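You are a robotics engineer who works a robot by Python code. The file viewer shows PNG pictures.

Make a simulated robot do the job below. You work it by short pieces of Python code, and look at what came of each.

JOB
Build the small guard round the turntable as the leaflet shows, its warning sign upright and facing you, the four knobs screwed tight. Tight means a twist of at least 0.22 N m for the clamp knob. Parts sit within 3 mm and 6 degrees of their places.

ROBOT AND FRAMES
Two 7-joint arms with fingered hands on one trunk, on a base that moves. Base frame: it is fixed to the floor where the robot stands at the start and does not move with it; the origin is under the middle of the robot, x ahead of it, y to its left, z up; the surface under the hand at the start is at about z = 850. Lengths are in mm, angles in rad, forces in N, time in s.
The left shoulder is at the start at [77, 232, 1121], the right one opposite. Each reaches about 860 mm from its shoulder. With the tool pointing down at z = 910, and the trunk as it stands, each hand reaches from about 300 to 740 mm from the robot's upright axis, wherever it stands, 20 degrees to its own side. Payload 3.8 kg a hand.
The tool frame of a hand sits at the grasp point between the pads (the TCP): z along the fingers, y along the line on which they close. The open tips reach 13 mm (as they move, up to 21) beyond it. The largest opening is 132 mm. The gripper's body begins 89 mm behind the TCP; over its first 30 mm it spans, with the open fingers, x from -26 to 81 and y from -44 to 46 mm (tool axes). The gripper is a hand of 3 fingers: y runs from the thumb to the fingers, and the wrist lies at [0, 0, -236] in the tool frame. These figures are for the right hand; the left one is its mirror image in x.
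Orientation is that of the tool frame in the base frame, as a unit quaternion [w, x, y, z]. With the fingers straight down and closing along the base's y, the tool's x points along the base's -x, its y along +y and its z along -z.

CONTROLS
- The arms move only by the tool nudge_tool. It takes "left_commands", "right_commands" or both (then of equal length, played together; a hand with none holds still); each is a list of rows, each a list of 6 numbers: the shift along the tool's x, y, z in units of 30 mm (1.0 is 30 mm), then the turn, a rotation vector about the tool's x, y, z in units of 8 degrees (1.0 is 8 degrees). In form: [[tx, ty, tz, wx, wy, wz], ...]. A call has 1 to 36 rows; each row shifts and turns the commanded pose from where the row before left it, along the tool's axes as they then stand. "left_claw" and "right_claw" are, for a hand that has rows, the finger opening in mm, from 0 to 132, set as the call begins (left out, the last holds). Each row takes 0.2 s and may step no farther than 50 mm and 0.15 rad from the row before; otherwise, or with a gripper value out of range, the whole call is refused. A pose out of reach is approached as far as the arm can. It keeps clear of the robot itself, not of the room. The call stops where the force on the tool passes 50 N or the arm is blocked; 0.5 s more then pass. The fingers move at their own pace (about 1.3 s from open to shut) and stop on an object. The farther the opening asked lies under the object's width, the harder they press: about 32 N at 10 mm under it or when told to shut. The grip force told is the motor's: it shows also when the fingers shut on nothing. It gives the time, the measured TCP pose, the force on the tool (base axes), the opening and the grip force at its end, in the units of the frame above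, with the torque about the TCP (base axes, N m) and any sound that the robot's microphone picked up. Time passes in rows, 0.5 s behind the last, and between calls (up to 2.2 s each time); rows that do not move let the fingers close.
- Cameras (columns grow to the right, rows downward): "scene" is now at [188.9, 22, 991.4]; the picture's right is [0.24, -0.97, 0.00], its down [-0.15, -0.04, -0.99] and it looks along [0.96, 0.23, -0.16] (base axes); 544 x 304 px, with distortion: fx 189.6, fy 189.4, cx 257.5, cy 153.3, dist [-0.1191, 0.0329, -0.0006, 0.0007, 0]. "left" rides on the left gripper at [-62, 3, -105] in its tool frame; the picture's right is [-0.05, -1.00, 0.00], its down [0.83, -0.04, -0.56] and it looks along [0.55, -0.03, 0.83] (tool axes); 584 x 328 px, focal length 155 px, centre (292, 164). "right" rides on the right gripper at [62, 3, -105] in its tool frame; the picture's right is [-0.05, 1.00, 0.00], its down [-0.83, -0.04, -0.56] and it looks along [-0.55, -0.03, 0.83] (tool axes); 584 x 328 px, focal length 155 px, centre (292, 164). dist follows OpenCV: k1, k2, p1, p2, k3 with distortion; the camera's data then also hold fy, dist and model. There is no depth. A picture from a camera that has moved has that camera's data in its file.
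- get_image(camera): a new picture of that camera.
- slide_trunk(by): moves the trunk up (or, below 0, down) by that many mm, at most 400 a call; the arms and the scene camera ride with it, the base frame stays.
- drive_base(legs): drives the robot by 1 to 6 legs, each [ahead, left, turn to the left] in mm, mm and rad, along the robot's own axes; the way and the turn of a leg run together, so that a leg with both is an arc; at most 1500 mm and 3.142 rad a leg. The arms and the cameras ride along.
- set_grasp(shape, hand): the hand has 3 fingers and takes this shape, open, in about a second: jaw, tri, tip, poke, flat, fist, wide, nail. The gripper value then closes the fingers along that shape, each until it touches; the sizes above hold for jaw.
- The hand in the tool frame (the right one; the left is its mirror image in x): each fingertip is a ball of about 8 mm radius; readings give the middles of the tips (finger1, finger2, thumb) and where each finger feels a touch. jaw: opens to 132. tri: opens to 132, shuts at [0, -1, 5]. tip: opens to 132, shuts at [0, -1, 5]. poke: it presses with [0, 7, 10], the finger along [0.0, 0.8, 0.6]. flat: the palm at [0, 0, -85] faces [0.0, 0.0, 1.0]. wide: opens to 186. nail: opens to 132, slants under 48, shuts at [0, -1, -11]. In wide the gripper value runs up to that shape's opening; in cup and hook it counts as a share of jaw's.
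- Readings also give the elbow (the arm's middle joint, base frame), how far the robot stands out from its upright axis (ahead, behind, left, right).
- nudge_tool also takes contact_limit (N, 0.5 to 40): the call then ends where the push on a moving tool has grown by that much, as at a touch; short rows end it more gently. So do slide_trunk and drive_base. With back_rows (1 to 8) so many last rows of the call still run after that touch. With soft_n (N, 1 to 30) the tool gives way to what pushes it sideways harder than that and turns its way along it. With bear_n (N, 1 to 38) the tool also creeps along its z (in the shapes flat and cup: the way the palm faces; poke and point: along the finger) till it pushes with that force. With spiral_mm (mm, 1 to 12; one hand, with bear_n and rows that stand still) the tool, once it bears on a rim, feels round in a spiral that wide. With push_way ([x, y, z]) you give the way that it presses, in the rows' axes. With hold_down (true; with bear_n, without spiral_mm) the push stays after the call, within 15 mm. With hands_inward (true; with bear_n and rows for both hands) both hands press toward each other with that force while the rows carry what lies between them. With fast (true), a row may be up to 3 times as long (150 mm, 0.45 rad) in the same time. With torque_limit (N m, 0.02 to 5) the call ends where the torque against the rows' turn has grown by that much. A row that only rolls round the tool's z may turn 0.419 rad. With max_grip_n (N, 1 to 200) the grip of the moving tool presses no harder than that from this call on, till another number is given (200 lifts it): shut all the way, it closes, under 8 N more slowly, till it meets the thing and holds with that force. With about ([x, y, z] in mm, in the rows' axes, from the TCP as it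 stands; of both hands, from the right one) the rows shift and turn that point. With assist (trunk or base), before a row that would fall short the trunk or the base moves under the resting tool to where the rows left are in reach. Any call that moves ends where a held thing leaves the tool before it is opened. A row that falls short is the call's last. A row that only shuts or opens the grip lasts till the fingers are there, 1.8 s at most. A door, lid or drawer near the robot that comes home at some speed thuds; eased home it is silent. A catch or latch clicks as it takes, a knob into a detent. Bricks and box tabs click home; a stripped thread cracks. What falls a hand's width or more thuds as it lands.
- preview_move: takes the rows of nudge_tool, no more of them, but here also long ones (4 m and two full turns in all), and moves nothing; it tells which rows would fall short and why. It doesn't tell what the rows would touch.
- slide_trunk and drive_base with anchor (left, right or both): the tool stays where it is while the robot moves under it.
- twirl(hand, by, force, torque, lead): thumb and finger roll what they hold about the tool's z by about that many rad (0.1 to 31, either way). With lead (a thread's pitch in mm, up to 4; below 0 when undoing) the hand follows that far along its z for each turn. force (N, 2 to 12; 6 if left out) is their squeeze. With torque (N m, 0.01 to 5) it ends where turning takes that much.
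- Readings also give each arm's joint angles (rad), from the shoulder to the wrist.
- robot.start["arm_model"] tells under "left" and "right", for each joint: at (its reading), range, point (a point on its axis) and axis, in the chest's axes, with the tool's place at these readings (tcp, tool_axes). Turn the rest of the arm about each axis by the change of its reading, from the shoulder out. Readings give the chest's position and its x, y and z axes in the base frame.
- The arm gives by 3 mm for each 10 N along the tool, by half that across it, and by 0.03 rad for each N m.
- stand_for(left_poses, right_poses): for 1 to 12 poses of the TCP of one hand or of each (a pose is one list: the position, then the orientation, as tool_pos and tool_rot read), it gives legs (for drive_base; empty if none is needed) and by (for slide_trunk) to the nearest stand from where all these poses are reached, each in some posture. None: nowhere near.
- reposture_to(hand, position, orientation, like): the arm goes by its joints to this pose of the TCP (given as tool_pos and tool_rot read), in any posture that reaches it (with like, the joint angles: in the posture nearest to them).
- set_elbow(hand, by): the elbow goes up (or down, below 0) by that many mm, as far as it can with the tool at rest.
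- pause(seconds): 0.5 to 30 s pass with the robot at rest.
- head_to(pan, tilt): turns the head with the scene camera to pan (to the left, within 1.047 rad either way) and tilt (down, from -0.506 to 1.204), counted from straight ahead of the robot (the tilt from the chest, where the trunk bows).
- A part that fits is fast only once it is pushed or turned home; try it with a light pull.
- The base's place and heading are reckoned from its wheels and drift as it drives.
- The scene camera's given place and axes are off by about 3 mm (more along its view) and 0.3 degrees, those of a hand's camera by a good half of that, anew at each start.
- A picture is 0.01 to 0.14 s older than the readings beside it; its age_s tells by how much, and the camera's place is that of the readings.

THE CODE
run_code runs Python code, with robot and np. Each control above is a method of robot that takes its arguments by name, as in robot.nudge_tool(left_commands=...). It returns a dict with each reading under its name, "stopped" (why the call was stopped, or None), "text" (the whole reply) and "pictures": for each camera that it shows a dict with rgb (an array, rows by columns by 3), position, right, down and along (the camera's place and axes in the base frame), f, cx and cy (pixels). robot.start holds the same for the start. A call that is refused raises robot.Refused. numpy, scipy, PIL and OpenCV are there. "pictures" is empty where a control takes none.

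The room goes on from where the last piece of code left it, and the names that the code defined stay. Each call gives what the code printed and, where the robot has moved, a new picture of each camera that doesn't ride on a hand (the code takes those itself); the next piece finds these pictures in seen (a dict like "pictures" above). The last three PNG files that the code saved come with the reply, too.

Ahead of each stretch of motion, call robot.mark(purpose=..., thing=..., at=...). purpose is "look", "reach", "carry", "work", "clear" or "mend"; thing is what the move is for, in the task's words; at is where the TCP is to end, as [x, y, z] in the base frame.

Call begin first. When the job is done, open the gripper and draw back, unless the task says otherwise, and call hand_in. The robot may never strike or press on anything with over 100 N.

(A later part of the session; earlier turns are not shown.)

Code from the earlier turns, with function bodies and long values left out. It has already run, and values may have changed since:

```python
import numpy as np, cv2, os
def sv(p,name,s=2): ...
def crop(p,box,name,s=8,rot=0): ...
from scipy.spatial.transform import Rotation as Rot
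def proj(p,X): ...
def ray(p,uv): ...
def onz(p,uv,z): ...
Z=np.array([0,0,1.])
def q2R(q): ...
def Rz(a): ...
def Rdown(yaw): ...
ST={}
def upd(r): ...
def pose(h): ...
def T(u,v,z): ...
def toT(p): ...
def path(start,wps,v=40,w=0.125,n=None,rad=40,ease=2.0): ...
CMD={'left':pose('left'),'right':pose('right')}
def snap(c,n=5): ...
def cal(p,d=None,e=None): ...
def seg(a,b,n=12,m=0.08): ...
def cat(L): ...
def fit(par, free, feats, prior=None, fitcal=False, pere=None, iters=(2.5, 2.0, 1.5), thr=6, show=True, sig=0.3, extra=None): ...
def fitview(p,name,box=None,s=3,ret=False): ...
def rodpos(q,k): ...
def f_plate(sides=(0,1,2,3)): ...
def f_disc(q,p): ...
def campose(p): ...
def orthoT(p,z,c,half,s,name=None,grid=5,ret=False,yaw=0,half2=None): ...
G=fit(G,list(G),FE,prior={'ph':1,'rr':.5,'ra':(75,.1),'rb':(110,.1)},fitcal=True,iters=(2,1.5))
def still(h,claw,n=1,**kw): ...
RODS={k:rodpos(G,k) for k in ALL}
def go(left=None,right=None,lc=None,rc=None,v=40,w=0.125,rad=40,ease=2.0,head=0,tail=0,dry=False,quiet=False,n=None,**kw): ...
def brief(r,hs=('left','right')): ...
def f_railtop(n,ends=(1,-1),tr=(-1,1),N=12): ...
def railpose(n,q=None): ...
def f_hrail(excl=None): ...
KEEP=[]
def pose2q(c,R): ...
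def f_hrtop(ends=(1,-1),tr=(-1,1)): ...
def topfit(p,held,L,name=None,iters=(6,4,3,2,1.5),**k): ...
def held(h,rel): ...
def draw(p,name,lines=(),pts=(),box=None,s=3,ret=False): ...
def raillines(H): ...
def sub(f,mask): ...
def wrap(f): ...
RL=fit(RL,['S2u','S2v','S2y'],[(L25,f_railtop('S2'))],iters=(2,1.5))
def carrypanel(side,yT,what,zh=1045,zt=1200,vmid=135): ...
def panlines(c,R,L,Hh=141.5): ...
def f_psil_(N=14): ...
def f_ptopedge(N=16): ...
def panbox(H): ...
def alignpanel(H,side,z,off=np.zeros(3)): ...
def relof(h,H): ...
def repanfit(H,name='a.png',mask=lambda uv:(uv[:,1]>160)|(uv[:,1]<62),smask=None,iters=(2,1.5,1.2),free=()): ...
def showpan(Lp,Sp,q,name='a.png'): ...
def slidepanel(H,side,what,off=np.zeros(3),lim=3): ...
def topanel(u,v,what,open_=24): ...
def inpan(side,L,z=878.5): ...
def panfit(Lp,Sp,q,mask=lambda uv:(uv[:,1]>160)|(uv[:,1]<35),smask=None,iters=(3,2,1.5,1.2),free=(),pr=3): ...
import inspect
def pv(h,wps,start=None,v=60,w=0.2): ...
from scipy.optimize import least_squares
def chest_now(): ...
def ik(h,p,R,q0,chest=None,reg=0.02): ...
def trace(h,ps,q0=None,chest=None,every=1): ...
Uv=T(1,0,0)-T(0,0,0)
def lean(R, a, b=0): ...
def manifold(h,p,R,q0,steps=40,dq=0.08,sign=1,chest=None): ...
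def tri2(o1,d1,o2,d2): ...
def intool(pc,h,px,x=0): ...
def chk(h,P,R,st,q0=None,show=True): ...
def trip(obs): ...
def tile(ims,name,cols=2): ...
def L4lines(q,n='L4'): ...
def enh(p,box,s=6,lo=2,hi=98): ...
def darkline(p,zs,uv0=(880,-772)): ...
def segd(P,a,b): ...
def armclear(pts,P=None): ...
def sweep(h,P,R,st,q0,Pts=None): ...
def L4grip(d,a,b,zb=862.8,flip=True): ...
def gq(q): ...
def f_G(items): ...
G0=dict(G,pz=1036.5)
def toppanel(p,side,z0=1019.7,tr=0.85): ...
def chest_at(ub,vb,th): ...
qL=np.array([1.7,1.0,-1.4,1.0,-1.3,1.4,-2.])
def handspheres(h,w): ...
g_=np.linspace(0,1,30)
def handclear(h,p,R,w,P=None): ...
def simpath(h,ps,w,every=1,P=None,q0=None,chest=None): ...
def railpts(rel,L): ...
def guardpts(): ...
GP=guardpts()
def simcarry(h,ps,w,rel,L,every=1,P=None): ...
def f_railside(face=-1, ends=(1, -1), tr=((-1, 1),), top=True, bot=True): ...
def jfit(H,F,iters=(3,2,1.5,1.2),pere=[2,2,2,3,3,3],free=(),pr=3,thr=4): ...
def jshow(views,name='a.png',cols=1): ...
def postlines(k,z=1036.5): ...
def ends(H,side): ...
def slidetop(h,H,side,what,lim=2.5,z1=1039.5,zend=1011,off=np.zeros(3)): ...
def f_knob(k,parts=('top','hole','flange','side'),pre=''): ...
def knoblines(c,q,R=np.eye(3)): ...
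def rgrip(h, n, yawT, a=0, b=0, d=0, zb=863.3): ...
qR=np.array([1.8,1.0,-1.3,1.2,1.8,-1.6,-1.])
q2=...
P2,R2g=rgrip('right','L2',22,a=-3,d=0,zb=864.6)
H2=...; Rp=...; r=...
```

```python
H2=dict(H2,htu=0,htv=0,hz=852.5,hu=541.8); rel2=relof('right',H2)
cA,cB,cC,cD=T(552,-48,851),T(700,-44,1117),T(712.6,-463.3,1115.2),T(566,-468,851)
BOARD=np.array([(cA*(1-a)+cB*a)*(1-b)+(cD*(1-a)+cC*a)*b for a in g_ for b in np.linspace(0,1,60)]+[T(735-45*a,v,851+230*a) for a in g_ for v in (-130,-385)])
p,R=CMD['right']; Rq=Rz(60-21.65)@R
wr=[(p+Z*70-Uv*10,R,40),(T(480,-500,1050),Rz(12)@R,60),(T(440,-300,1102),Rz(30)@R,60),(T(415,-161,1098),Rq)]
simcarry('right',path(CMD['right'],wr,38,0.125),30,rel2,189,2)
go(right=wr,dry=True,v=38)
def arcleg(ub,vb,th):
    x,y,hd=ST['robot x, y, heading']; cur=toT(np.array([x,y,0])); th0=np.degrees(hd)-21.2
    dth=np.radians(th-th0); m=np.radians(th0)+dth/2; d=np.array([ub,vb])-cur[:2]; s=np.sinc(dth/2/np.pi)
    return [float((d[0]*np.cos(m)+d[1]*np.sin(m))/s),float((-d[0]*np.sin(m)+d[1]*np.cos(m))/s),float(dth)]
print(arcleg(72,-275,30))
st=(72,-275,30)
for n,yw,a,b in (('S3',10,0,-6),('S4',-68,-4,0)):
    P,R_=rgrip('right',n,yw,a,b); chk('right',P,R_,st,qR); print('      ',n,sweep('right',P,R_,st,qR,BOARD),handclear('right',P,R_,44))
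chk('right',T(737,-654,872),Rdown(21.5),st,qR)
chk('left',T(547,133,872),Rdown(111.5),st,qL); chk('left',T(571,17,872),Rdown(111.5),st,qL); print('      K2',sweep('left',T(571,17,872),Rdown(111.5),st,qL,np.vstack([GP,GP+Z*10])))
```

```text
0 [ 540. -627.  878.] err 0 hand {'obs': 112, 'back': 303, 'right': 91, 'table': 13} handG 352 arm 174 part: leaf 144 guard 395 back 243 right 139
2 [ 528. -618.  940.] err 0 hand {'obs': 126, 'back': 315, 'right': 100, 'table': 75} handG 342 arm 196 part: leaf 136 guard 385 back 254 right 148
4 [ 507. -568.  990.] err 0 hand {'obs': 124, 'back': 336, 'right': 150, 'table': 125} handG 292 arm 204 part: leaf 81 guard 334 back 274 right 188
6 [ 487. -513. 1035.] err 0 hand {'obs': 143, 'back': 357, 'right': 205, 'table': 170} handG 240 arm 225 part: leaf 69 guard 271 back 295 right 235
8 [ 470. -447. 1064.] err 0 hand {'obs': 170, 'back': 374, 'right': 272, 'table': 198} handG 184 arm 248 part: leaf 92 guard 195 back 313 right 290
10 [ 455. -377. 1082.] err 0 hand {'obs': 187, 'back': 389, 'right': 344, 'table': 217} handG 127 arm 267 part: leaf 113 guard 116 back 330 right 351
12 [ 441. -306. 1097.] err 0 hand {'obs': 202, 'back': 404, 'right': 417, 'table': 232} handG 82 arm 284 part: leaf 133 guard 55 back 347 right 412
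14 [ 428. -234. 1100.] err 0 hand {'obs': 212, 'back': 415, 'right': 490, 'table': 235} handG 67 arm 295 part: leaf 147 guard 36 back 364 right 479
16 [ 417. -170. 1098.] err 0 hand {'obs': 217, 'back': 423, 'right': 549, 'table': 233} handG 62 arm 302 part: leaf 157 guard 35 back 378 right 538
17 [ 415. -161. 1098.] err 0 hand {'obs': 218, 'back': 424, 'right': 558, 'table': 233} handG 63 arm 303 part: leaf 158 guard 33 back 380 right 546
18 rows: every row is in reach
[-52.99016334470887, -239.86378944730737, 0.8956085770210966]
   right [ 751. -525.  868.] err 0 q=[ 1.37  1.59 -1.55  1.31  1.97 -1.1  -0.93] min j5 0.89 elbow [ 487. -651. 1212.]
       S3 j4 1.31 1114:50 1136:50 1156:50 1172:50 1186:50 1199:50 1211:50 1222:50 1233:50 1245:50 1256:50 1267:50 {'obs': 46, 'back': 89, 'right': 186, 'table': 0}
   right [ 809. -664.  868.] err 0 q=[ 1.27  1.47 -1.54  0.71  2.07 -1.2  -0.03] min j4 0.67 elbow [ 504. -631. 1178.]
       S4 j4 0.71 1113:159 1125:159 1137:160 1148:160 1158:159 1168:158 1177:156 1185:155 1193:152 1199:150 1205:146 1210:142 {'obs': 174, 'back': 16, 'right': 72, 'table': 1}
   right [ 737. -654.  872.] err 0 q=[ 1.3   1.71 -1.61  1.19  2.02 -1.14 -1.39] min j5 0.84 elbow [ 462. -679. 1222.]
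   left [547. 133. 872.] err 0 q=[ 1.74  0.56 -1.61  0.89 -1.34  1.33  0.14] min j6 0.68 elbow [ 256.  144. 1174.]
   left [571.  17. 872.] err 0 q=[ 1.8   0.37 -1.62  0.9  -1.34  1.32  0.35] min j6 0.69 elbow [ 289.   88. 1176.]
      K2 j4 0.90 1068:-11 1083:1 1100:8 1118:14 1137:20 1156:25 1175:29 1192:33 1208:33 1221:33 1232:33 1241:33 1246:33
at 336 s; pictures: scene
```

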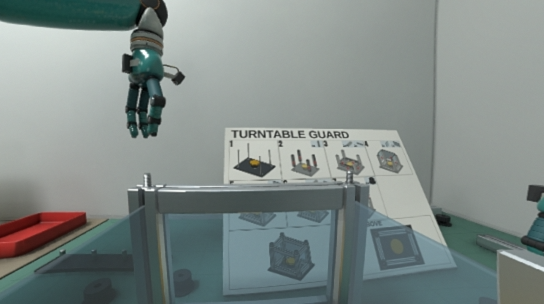

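```python
robot.mark(purpose="carry",thing="long top rail (front)",at=T(338.7,-93.7,1031).tolist())
r=go(right=wr,v=38,ease=3)
if not r['stopped']:
    r=upd(robot.drive_base(legs=[arcleg(72,-275,30)])); print(r['text'])
    Sp=snap('scene'); Lp=snap('left'); Rp=snap('right')
    sv(Sp,'a.png'); sv(Lp,'b.png'); sv(Rp,'c.png')
    print(toT(Sp['position']),toT(Lp['position']),toT(Rp['position']))
```

```text
right at [ 414.7 -160.8 1097.8]  (goal-at [ 0.3 -0.2  0.2], rot [-0.03 -0.22  0.41])
  t=340.3 right F=[-1.   0.6 -1.7] M=[-0.03 -0.03  0.04] w=26.8 g=31.8 q=[2.02, 0.76, -1.15, 1.98, 1.94, -1.62, -0.91] elb=[ 309. -452. 1294.]
    > right_touch: [[11.8, 15.2, 4.9], [-12.1, 14.4, 5.6], [0.1, -15.5, 3.2]]
clock: 343.1
left_tool_pos: [205.8, 337.8, 1108.1]
left_tool_rot: [-0.001, -0.25, 0.968, -0.002]
left_ft_force: [-0.4, 0.5, -0.2]
left_ft_torque: [0.01, -0.02, -0.01]
left_gripper_width: 48.1
left_grip_force: 0.1
left_shape: jaw
left_fingertips: [[-11.8, 32.7, 4.4], [12.0, 31.7, 4.4], [0.4, -32.1, 4.1]]
left_joint angles: [1.707, 1.426, -1.065, 1.656, -1.312, 1.841, -1.26]
left_elbow: [-65.9, 253.9, 1255.4]
right_tool_pos: [380.0, 20.4, 1097.5]
right_tool_rot: [-0.015, 0.819, -0.574, -0.02]
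right_ft_force: [0.2, 0.3, -1.6]
right_ft_torque: [0.0, -0.02, -0.03]
right_gripper_width: 26.8
right_grip_force: 32.3
right_shape: jaw
right_fingertips: [[11.7, 20.4, 4.2], [-11.9, 20.0, 5.0], [-0.4, -19.6, 4.1]]
right_touch: [[12.1, 14.4, 5.1], [-10.9, 14.9, 5.1], [0.8, -14.9, 2.7]]
right_joint angles: [2.023, 0.764, -1.148, 1.984, 1.939, -1.616, -0.911]
right_elbow: [617.6, -172.2, 1293.3]
trunk travel left (down, up): [-461.0, 20.0]
robot x, y, heading: [166.5, -235.4, 0.872]
stands out: [551.0, 280.0, 562.0, 363.0]
chest position: [165.7, -234.3, 1165.7]
chest axes: [[0.6274, 0.7481, -0.216], [-0.7663, 0.6424, -0.0008], [0.1382, 0.1661, 0.9764]]
head pan, tilt: [0.302, 0.051]
[ 227.24544293 -160.75695526 1083.8       ] [ 374.93448595  253.46824505 1214.4       ] [ 356.96491952 -184.14984722 1199.3       ]
at 343 s; pictures: scene, a.png, b.png, c.png
```

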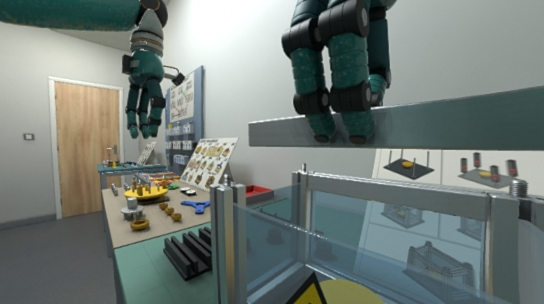

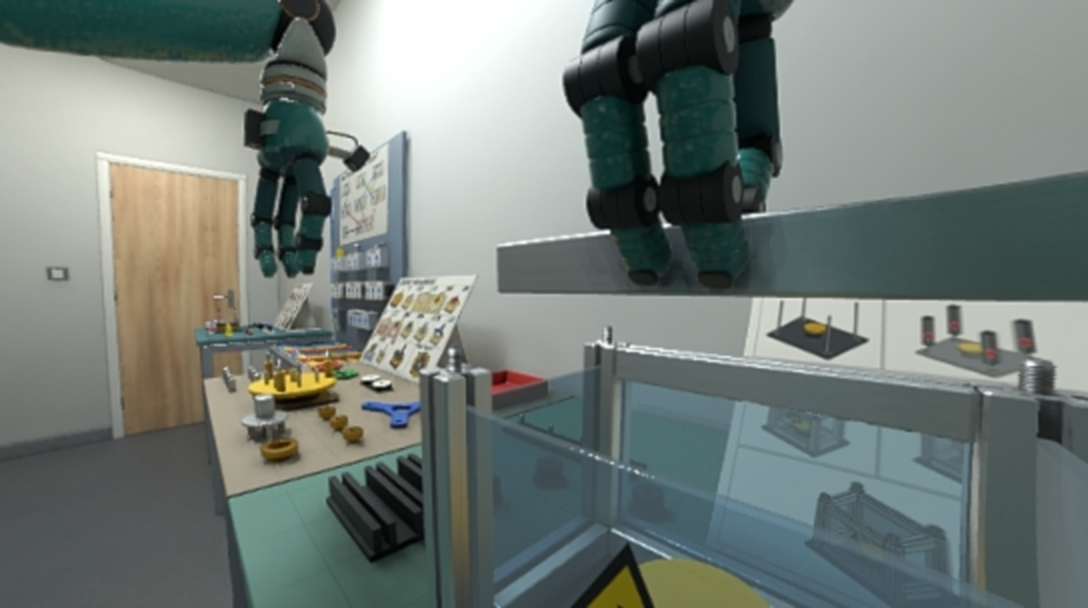

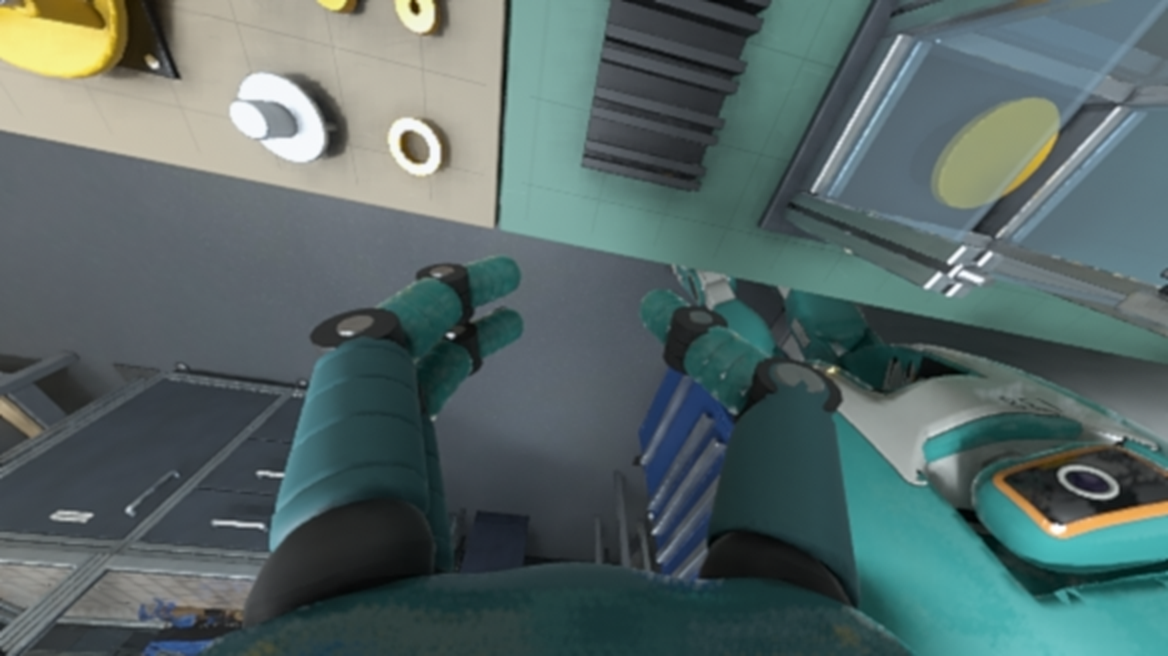

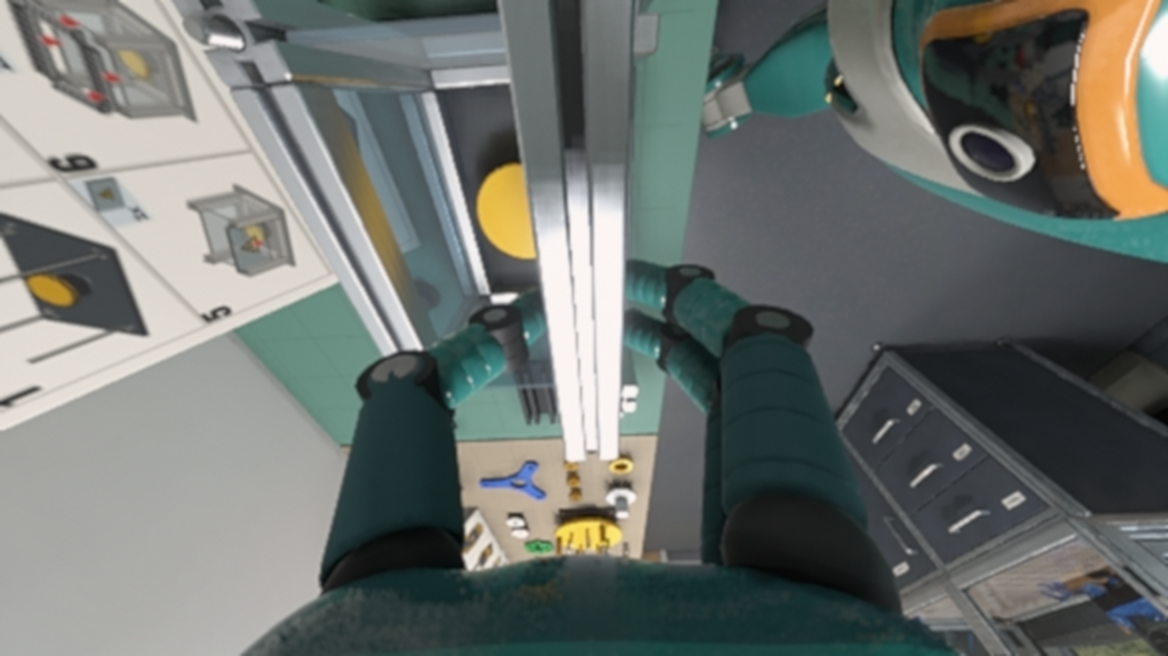

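```python
robot.mark(purpose="look",thing="guard's front posts",at=list(ST['right_tool_pos']))
r=upd(robot.head_to(pan=-0.2,tilt=0.15))
Sp=snap('scene'); Lp=snap('left'); Rp=snap('right'); print(toT(Sp['position']))
PL=[l for k in RODS for l in postlines(k)]
draw(cal(Sp),'a.png',PL,s=3); draw(cal(Lp),'b.png',PL,box=(370,0,584,180),s=5); draw(cal(Rp),'c.png',PL,box=(60,0,360,240),s=4)
```

```text
[ 252.74432669 -199.82173386 1074.8       ]
at 344 s; pictures: scene, a.png, b.png, c.png
```

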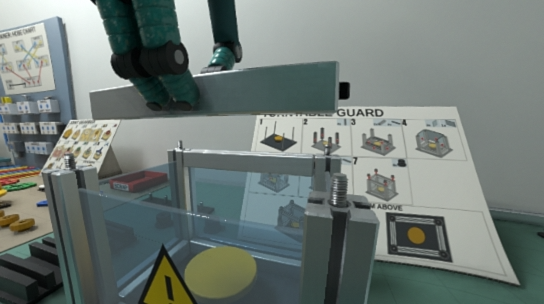

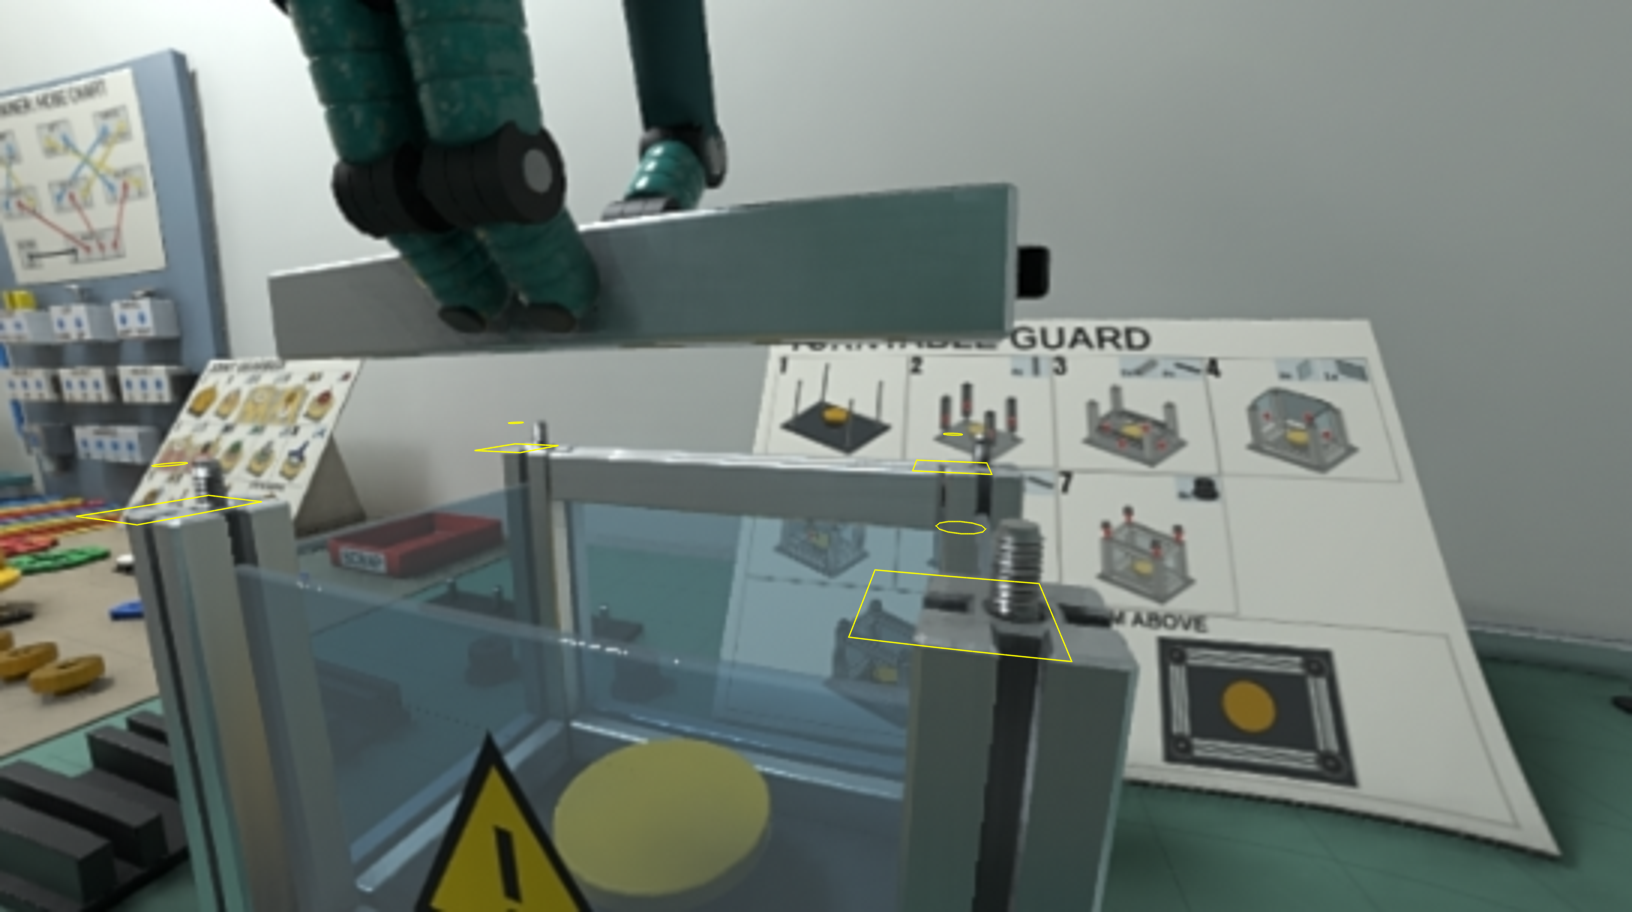

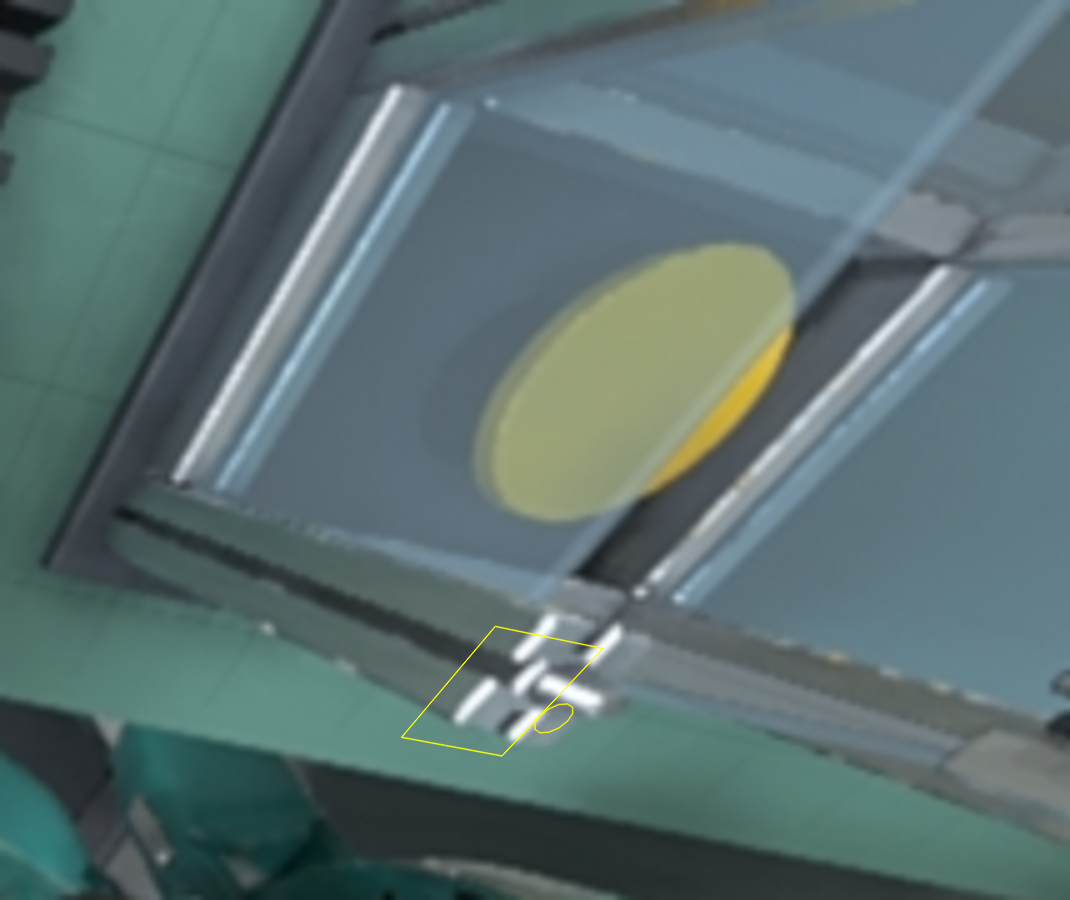

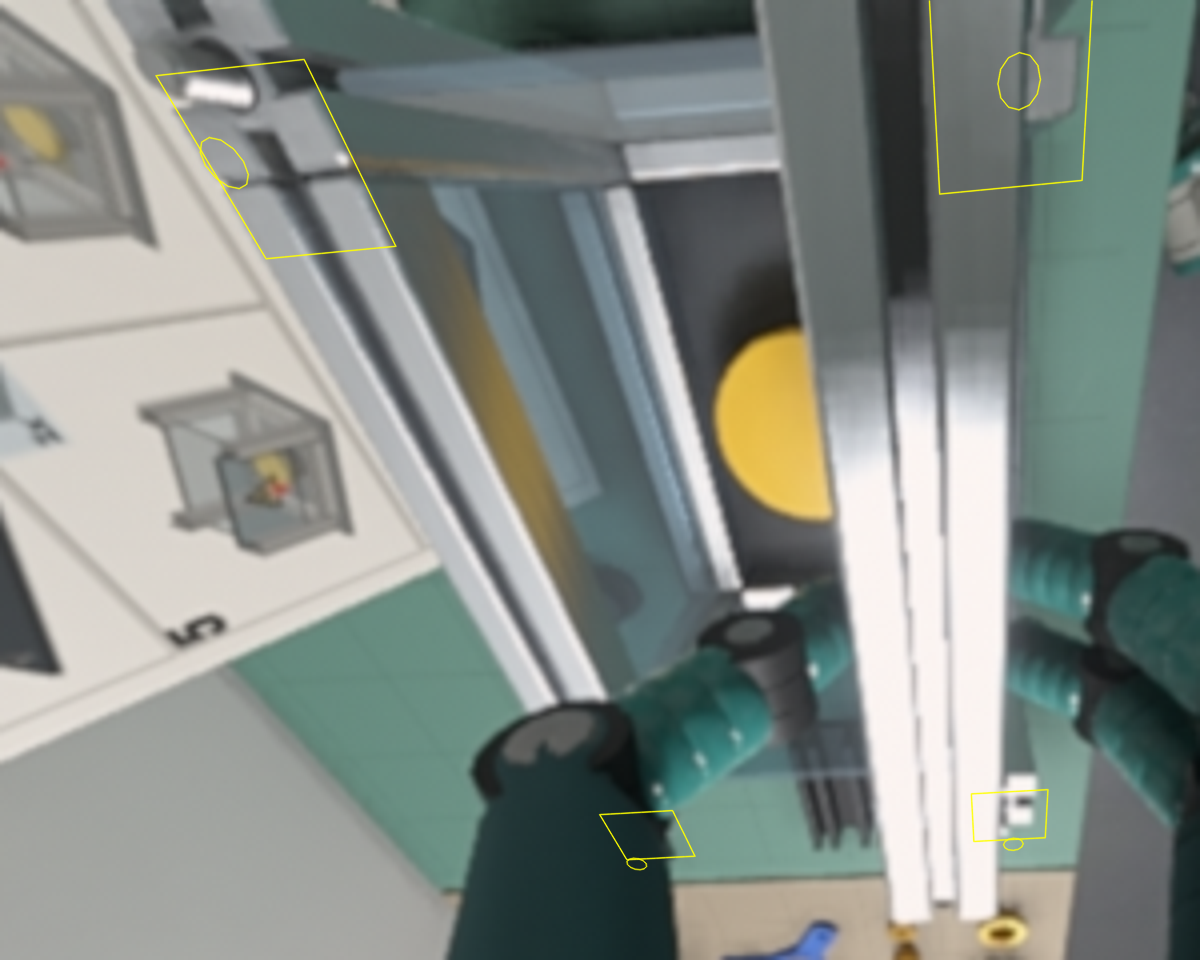

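```python
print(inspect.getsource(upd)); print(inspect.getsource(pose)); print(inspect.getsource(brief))
obs={'FL':(205/3,462/3),'BL':(541/3,422/3),'BR':(982/3,437/3),'FR':(1018/3,526/3)}
Sc=cal(Sp)
def rs(x):
    q=dict(G0,u=x[0],v=x[1],yaw=x[2]); return np.concatenate([proj(Sc,(rodpos(q,k)+Z*x[3])[None])[0]-np.array(o) for k,o in obs.items()])
s=least_squares(rs,[G0['u'],G0['v'],G0['yaw'],1051]); print(s.x,s.fun.round(1))
G1=dict(G0,u=s.x[0],v=s.x[1],yaw=s.x[2])
def f_postedges(k,which):
    # named edges of a post: ('v',a,b,z0,z1) vertical corner; ('t',side) top edge
    pass
FS=f_G([('FL','sil',935,1032),('FR','sil',985,1030),('FR','top',0,0),('FL','top',0,0),('BL','sil',1022,1034),('BR','sil',1022,1034)])
FS2=sub(f_G([('BL','sil',900,1010),('BR','sil',1000,1034)]),lambda uv:uv[:,0]>0)
q=fit(G1,['u','v','yaw','pz'],[(Sp,FS),(Sp,f_disc)],prior={'pz':1},iters=(3,2,1.5,1.2),thr=4); fitview(Sp,'a.png',(20,125,400,304),4); GS=q
FLf=f_G([('FL','top',0,0),('FL','sil',880,1030)])
qL_=fit(dict(q,pz=1036.5),['u','v','yaw'],[(Lp,FLf),(Lp,f_disc),(Lp,sub(f_plate((1,)),lambda uv:uv[:,1]>5))],iters=(3,2,1.5,1.2),thr=4); fitview(Lp,'b.png',(370,0,584,180),5)
def f_backrail(q,p):
    a,b=rodpos(q,'BL'),rodpos(q,'BR'); e=(a-b)/np.linalg.norm(a-b); n=np.cross(Z,e)
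    return cat([seg(b+e*20+n*14.5*s_+Z*1035,b+e*130+n*14.5*s_+Z*1035,8,0) for s_ in (1,-1)])
qR_=fit(dict(q,pz=1036.5),['u','v','yaw'],[(Rp,f_G([('BR','top',0,0)])),(Rp,sub(f_disc,lambda uv:uv[:,0]<262)),(Rp,f_backrail)],iters=(3,2,1.5,1.2),thr=4); fitview(Rp,'c.png',(60,0,360,240),4)
```

```text
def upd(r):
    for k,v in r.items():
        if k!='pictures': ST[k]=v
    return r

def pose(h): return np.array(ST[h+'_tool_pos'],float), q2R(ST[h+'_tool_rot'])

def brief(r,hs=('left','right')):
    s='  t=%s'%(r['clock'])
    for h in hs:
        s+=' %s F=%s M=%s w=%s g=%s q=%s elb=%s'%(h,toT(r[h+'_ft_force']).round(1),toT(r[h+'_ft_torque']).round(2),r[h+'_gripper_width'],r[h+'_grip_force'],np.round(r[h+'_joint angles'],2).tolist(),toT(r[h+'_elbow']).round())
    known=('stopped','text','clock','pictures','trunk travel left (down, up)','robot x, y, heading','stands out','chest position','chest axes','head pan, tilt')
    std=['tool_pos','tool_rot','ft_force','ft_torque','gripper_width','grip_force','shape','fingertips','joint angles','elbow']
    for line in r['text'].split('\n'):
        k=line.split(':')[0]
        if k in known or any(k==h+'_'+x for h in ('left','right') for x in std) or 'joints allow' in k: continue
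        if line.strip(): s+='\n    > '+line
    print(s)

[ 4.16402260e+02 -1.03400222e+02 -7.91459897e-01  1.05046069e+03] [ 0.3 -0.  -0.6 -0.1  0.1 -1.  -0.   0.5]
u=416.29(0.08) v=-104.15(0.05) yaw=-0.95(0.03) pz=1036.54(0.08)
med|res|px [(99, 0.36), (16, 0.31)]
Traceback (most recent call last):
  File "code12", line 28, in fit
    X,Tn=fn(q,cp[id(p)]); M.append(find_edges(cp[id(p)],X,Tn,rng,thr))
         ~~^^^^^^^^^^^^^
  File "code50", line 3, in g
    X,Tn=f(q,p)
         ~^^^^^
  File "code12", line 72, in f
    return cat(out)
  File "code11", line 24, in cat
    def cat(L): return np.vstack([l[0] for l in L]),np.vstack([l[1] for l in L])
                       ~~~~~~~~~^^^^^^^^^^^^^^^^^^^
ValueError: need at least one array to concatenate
at 344 s; pictures: a.png
```

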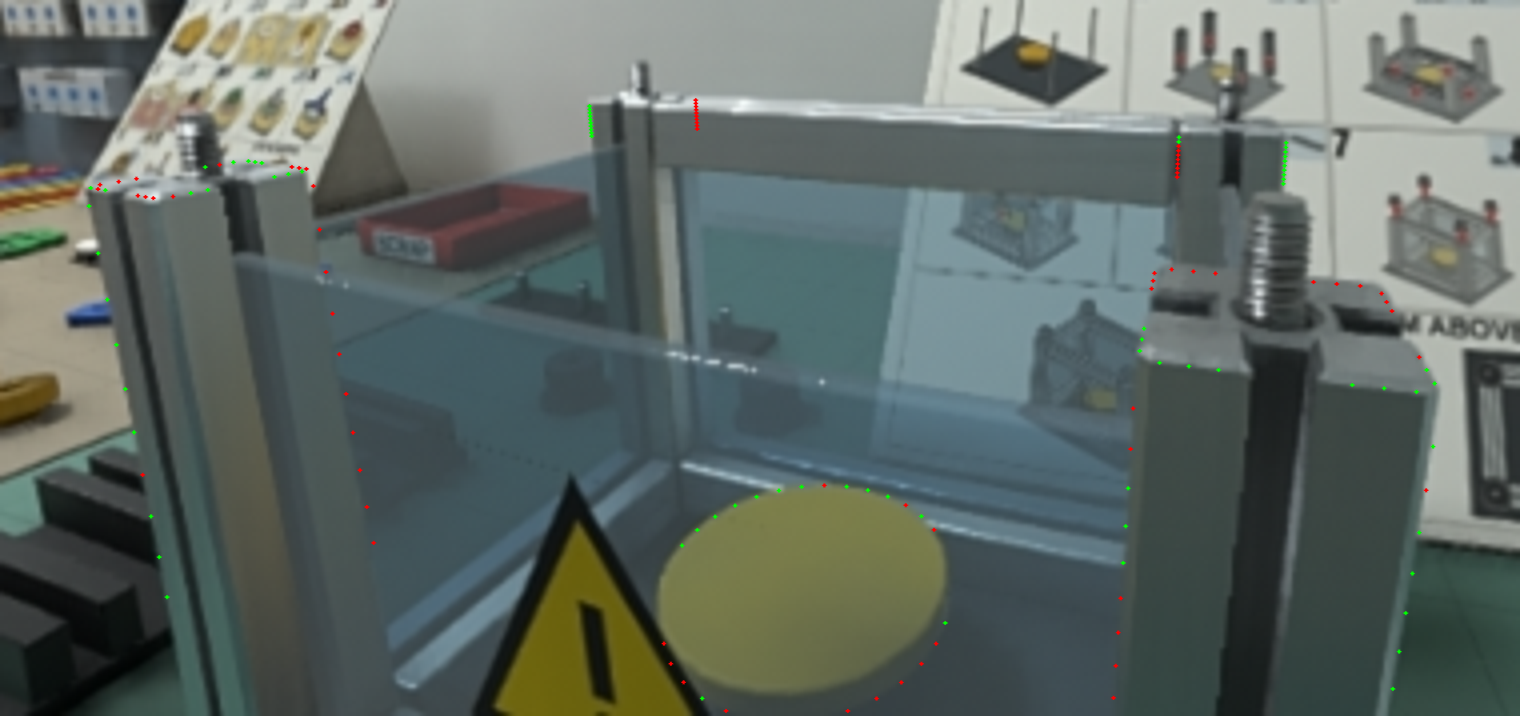

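```python
qL_=fit(dict(GS,pz=1036.5),['u','v','yaw'],[(Lp,FLf),(Lp,f_disc)],iters=(3,2,1.5,1.2),thr=4); fitview(Lp,'b.png',(370,0,584,180),5)
def f_backrail(q,p):
    a,b=rodpos(q,'BL'),rodpos(q,'BR'); e=(a-b)/np.linalg.norm(a-b); n=np.cross(Z,e)
    return cat([seg(b+e*20+n*14.5*s_+Z*1035,b+e*130+n*14.5*s_+Z*1035,8,0) for s_ in (1,-1)])
qR_=fit(dict(GS,pz=1036.5),['u','v','yaw'],[(Rp,f_G([('BR','top',0,0)])),(Rp,sub(f_disc,lambda uv:uv[:,0]<262)),(Rp,f_backrail)],iters=(3,2,1.5,1.2),thr=4); fitview(Rp,'c.png',(60,0,360,240),4)
```

```text
u=417.12(0.18) v=-105.90(0.17) yaw=-0.61(0.11)
med|res|px [(39, 0.4), (28, 0.18)]
u=417.32(0.15) v=-104.10(0.14) yaw=-0.72(0.10)
med|res|px [(16, 0.42), (14, 0.1), (16, 0.27)]
at 344 s; pictures: b.png, c.png
```

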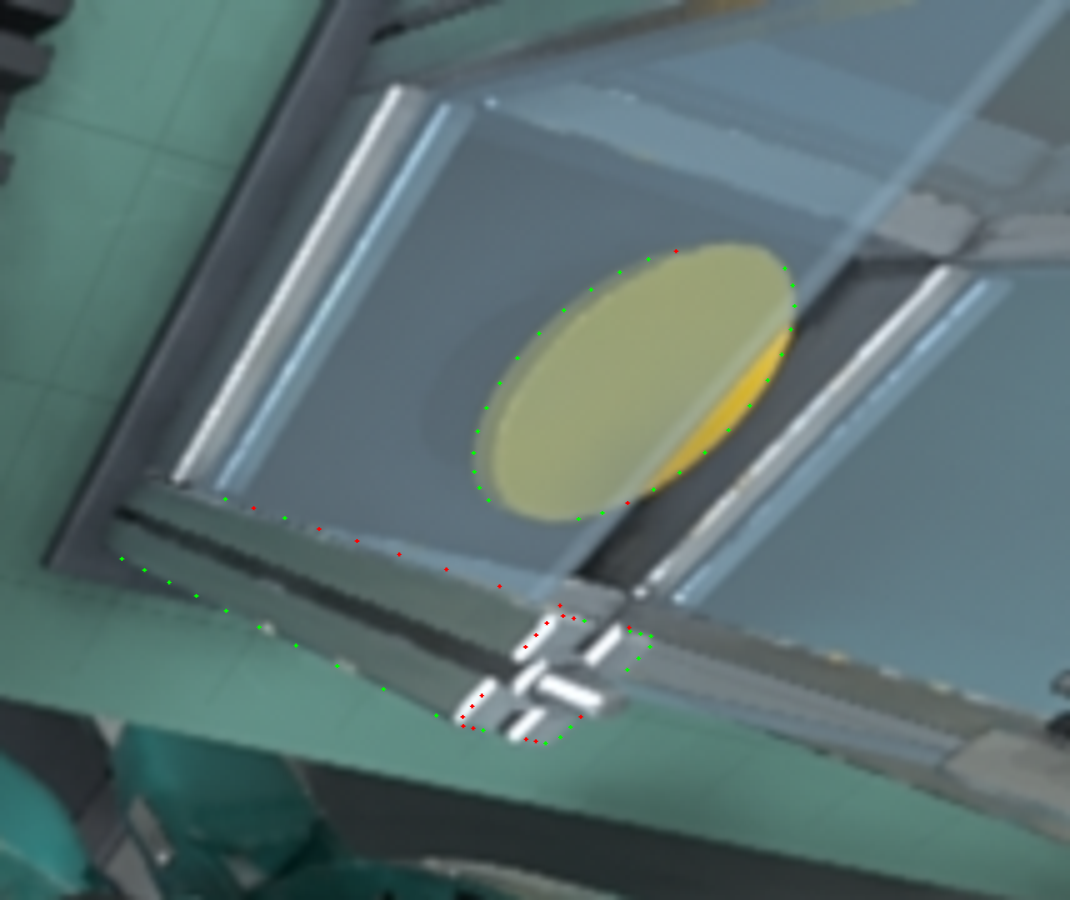

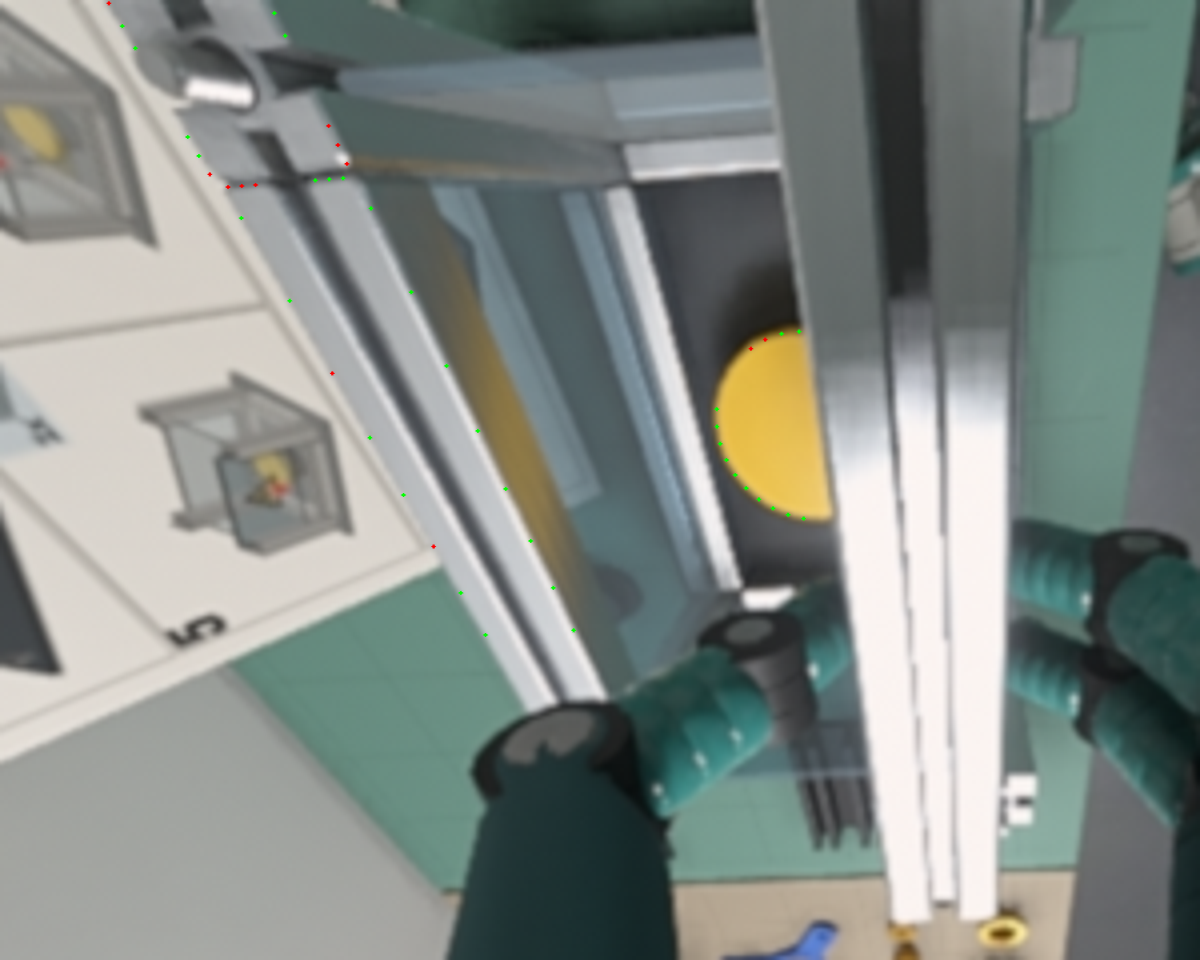

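```python
ODO=[np.eye(3),np.zeros(3)]
def setodo(u,v,yaw):
    # guard seen at (u,v,yaw) in the present (already corrected) readings -> make it coincide with G
    D=Rz(G['yaw']-yaw); t=T(G['u'],G['v'],0)-D@T(u,v,0)
    ODO[0],ODO[1]=D@ODO[0],D@ODO[1]+t
    if 'raw' in ST: upd(ST['raw'])
    for h in CMD: CMD[h]=(D@CMD[h][0]+t,D@CMD[h][1])
def fixpic(p):
    p=dict(p); p['position']=ODO[0]@np.array(p['position'])+ODO[1]
    for k in ('right','down','along'): p[k]=ODO[0]@np.array(p[k])
    return p
def grab(c,n=6):
    ims=[];p=None
    for i in range(n):
        p=robot.get_image(camera=c)['pictures'][c]; ims.append(p['rgb'].astype(np.float32))
    p=fixpic(p); p['rgb']=np.clip(np.mean(ims,0)+.5,0,255).astype(np.uint8); return p
def cpose(h):
    p=fixpic(robot.get_image(camera=h)['pictures'][h]); p['cam']=h; return campose(p)
def upd(r):
    raw={k:v for k,v in r.items() if k not in('pictures','raw')}; r=dict(r); D,t=ODO
    for k in list(r):
        if k.endswith('_tool_pos') or k.endswith('_elbow') or k=='chest position': r[k]=(D@np.array(r[k])+t).tolist()
        elif k.endswith('_tool_rot'):
            x=Rot.from_matrix(D@q2R(r[k])).as_quat(); r[k]=[x[3],x[0],x[1],x[2]]
        elif k=='chest axes': r[k]=(np.array(r[k])@D.T).tolist()
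        elif k=='robot x, y, heading':
            x=D@np.array([r[k][0],r[k][1],0])+t; r[k]=[x[0],x[1],r[k][2]+np.arctan2(D[1,0],D[0,0])]
    for k,v in r.items():
        if k!='pictures': ST[k]=v
    ST['raw']=raw
    return r
def mark(purpose,thing,P): robot.mark(purpose=purpose,thing=thing,at=(ODO[0].T@(np.array(P)-ODO[1])).round(1).tolist())
upd({k:v for k,v in ST.items()})
for h in ('left','right'): CMD[h]=cpose(h)
setodo(416.6,-104.2,-0.85)
x,y,hd=ST['robot x, y, heading']; print('stand',toT(np.array([x,y,0])).round(1),np.degrees(hd)-21.2)
print(toT(CMD['right'][0]),toT(cpose('right')[0]))
Sp=snap('scene'); Rp=snap('right'); Lp=snap('left')
H=dict(pose2q(*held('right',rel2)),hL=189,hw=14.53); print(H)
draw(cal(Sp),'a.png',raillines(H)+PL,box=(20,40,400,240),s=4); draw(cal(Rp),'b.png',raillines(H),box=(200,0,400,260),s=4)
```

```text
stand [  71.  -276.2    0. ] 29.93711694474103
[ 359.16920965 -109.09747327 1097.75529228] [ 359.16920965 -109.09747327 1097.75529228]
{'hu': np.float64(359.2912835209365), 'hv': np.float64(-109.26208239865858), 'hz': np.float64(1083.234432111664), 'htu': np.float64(0.27460287693527596), 'htv': np.float64(-0.04292627600149892), 'hy': np.float64(90.07985175359335), 'hL': 189, 'hw': 14.53}
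at 344 s; pictures: a.png, b.png
```

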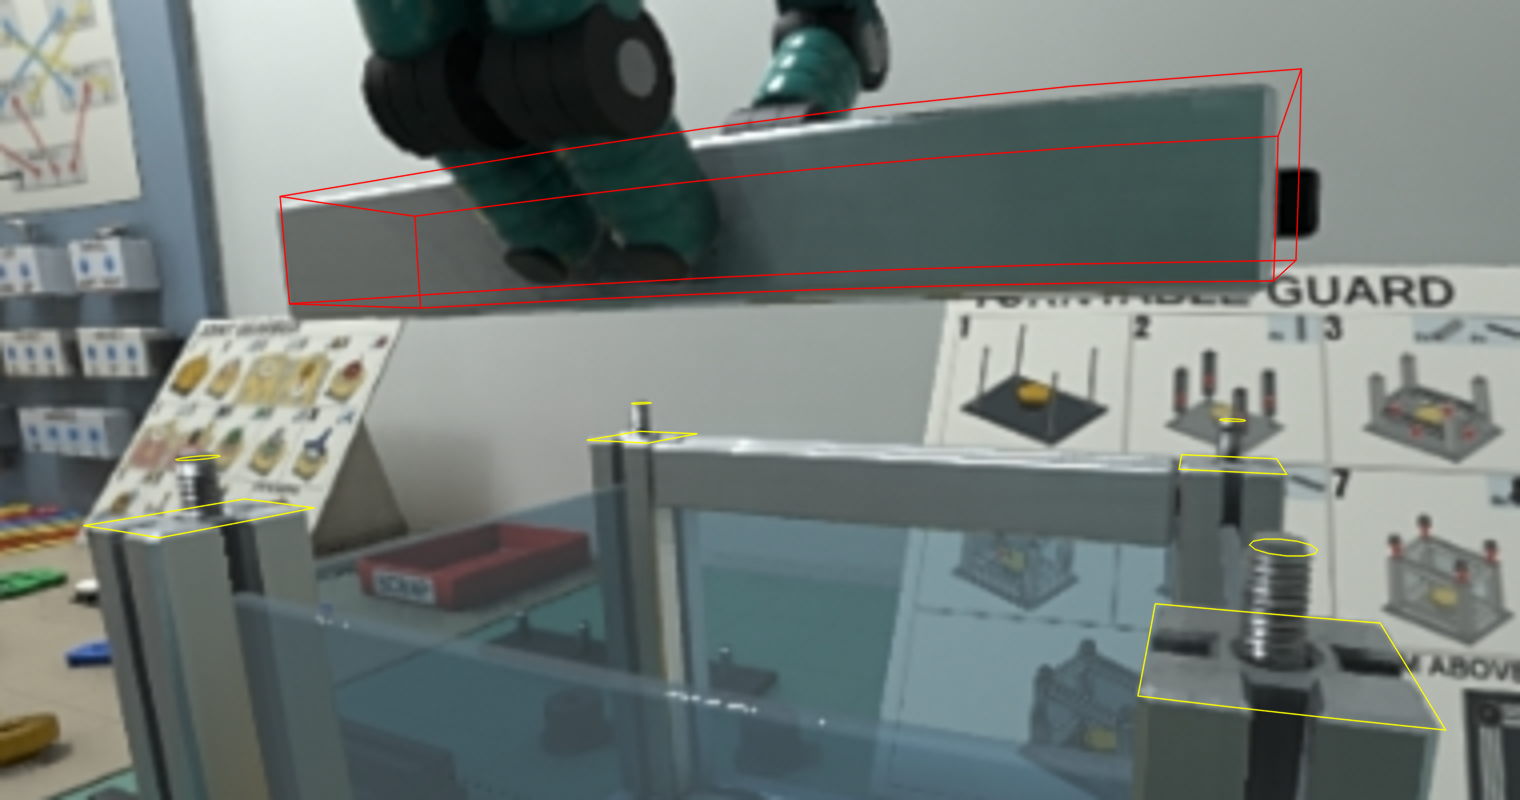

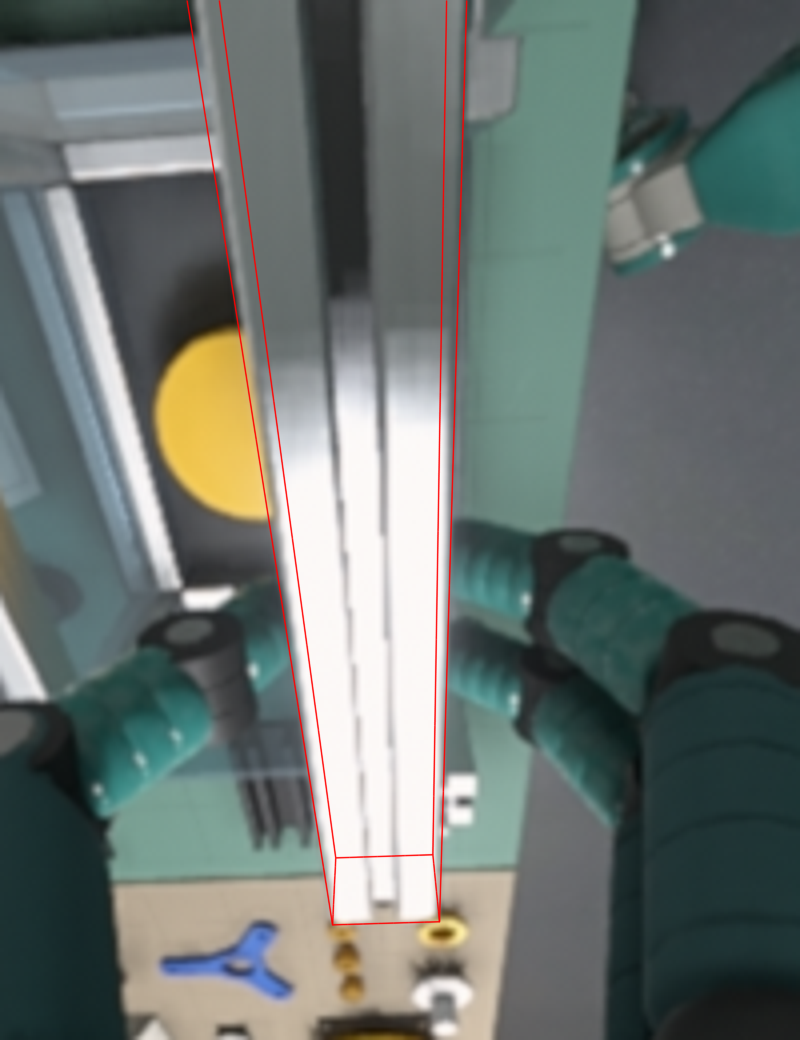

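```python
def f_boxsil(mask=None):
    f=f_hrail()
    g=lambda q,p: f(dict(q,hw=14.8,hh=10.9,hL=q['hL']-0.4),p)
    KEEP.append(g); return sub(g,mask) if mask else g
Hs=dict(H,hz=H['hz']-2.3,hv=H['hv']+2.3)
FSg=f_G([('FL','sil',935,1032),('FR','sil',985,1030),('FR','top',0,0)])
FF=[(Sp,FSg),(Sp,f_boxsil(lambda uv:(uv[:,0]<125)|(uv[:,0]>240)|(uv[:,1]>113))),(Rp,f_hrtop(ends=(1,),tr=(-0.7,1))),(Rp,sub(f_disc,lambda uv:uv[:,0]<262)),(Rp,f_backrail)]
q=jfit(Hs,FF,iters=(4,3,2,1.5,1.2),pere=[1.5,1.5,1.5,2,2,2],free=('hL','hw'),pr=1.5)
fitview(Sp,'a.png',(20,40,400,240),4); fitview(Rp,'b.png',(200,0,400,260),4); ends(q,'F')
```

```text
hu=359.11(0.23) hv=-107.14(0.19) hz=1080.63(0.21) htu=0.23(0.31) htv=-0.28(0.10) hy=90.02(0.11) hL=189.14(0.26) hw=14.39(0.07)
med|res|px [(45, 0.29), (39, 0.19), (42, 0.28), (14, 0.12), (16, 0.17)]
 e scene [ 0.14 -0.07 -0.05 -0.67 -0.57 -0.17]
 e right [ 0.08 -0.38  0.99  0.48 -1.03 -0.15]
FL: du 21.0 dv -14.0 gap 14.1 zu 1081.1 | FR: du 20.0 dv -13.1 gap -13.2 zu 1080.2
at 344 s; pictures: a.png, b.png
```

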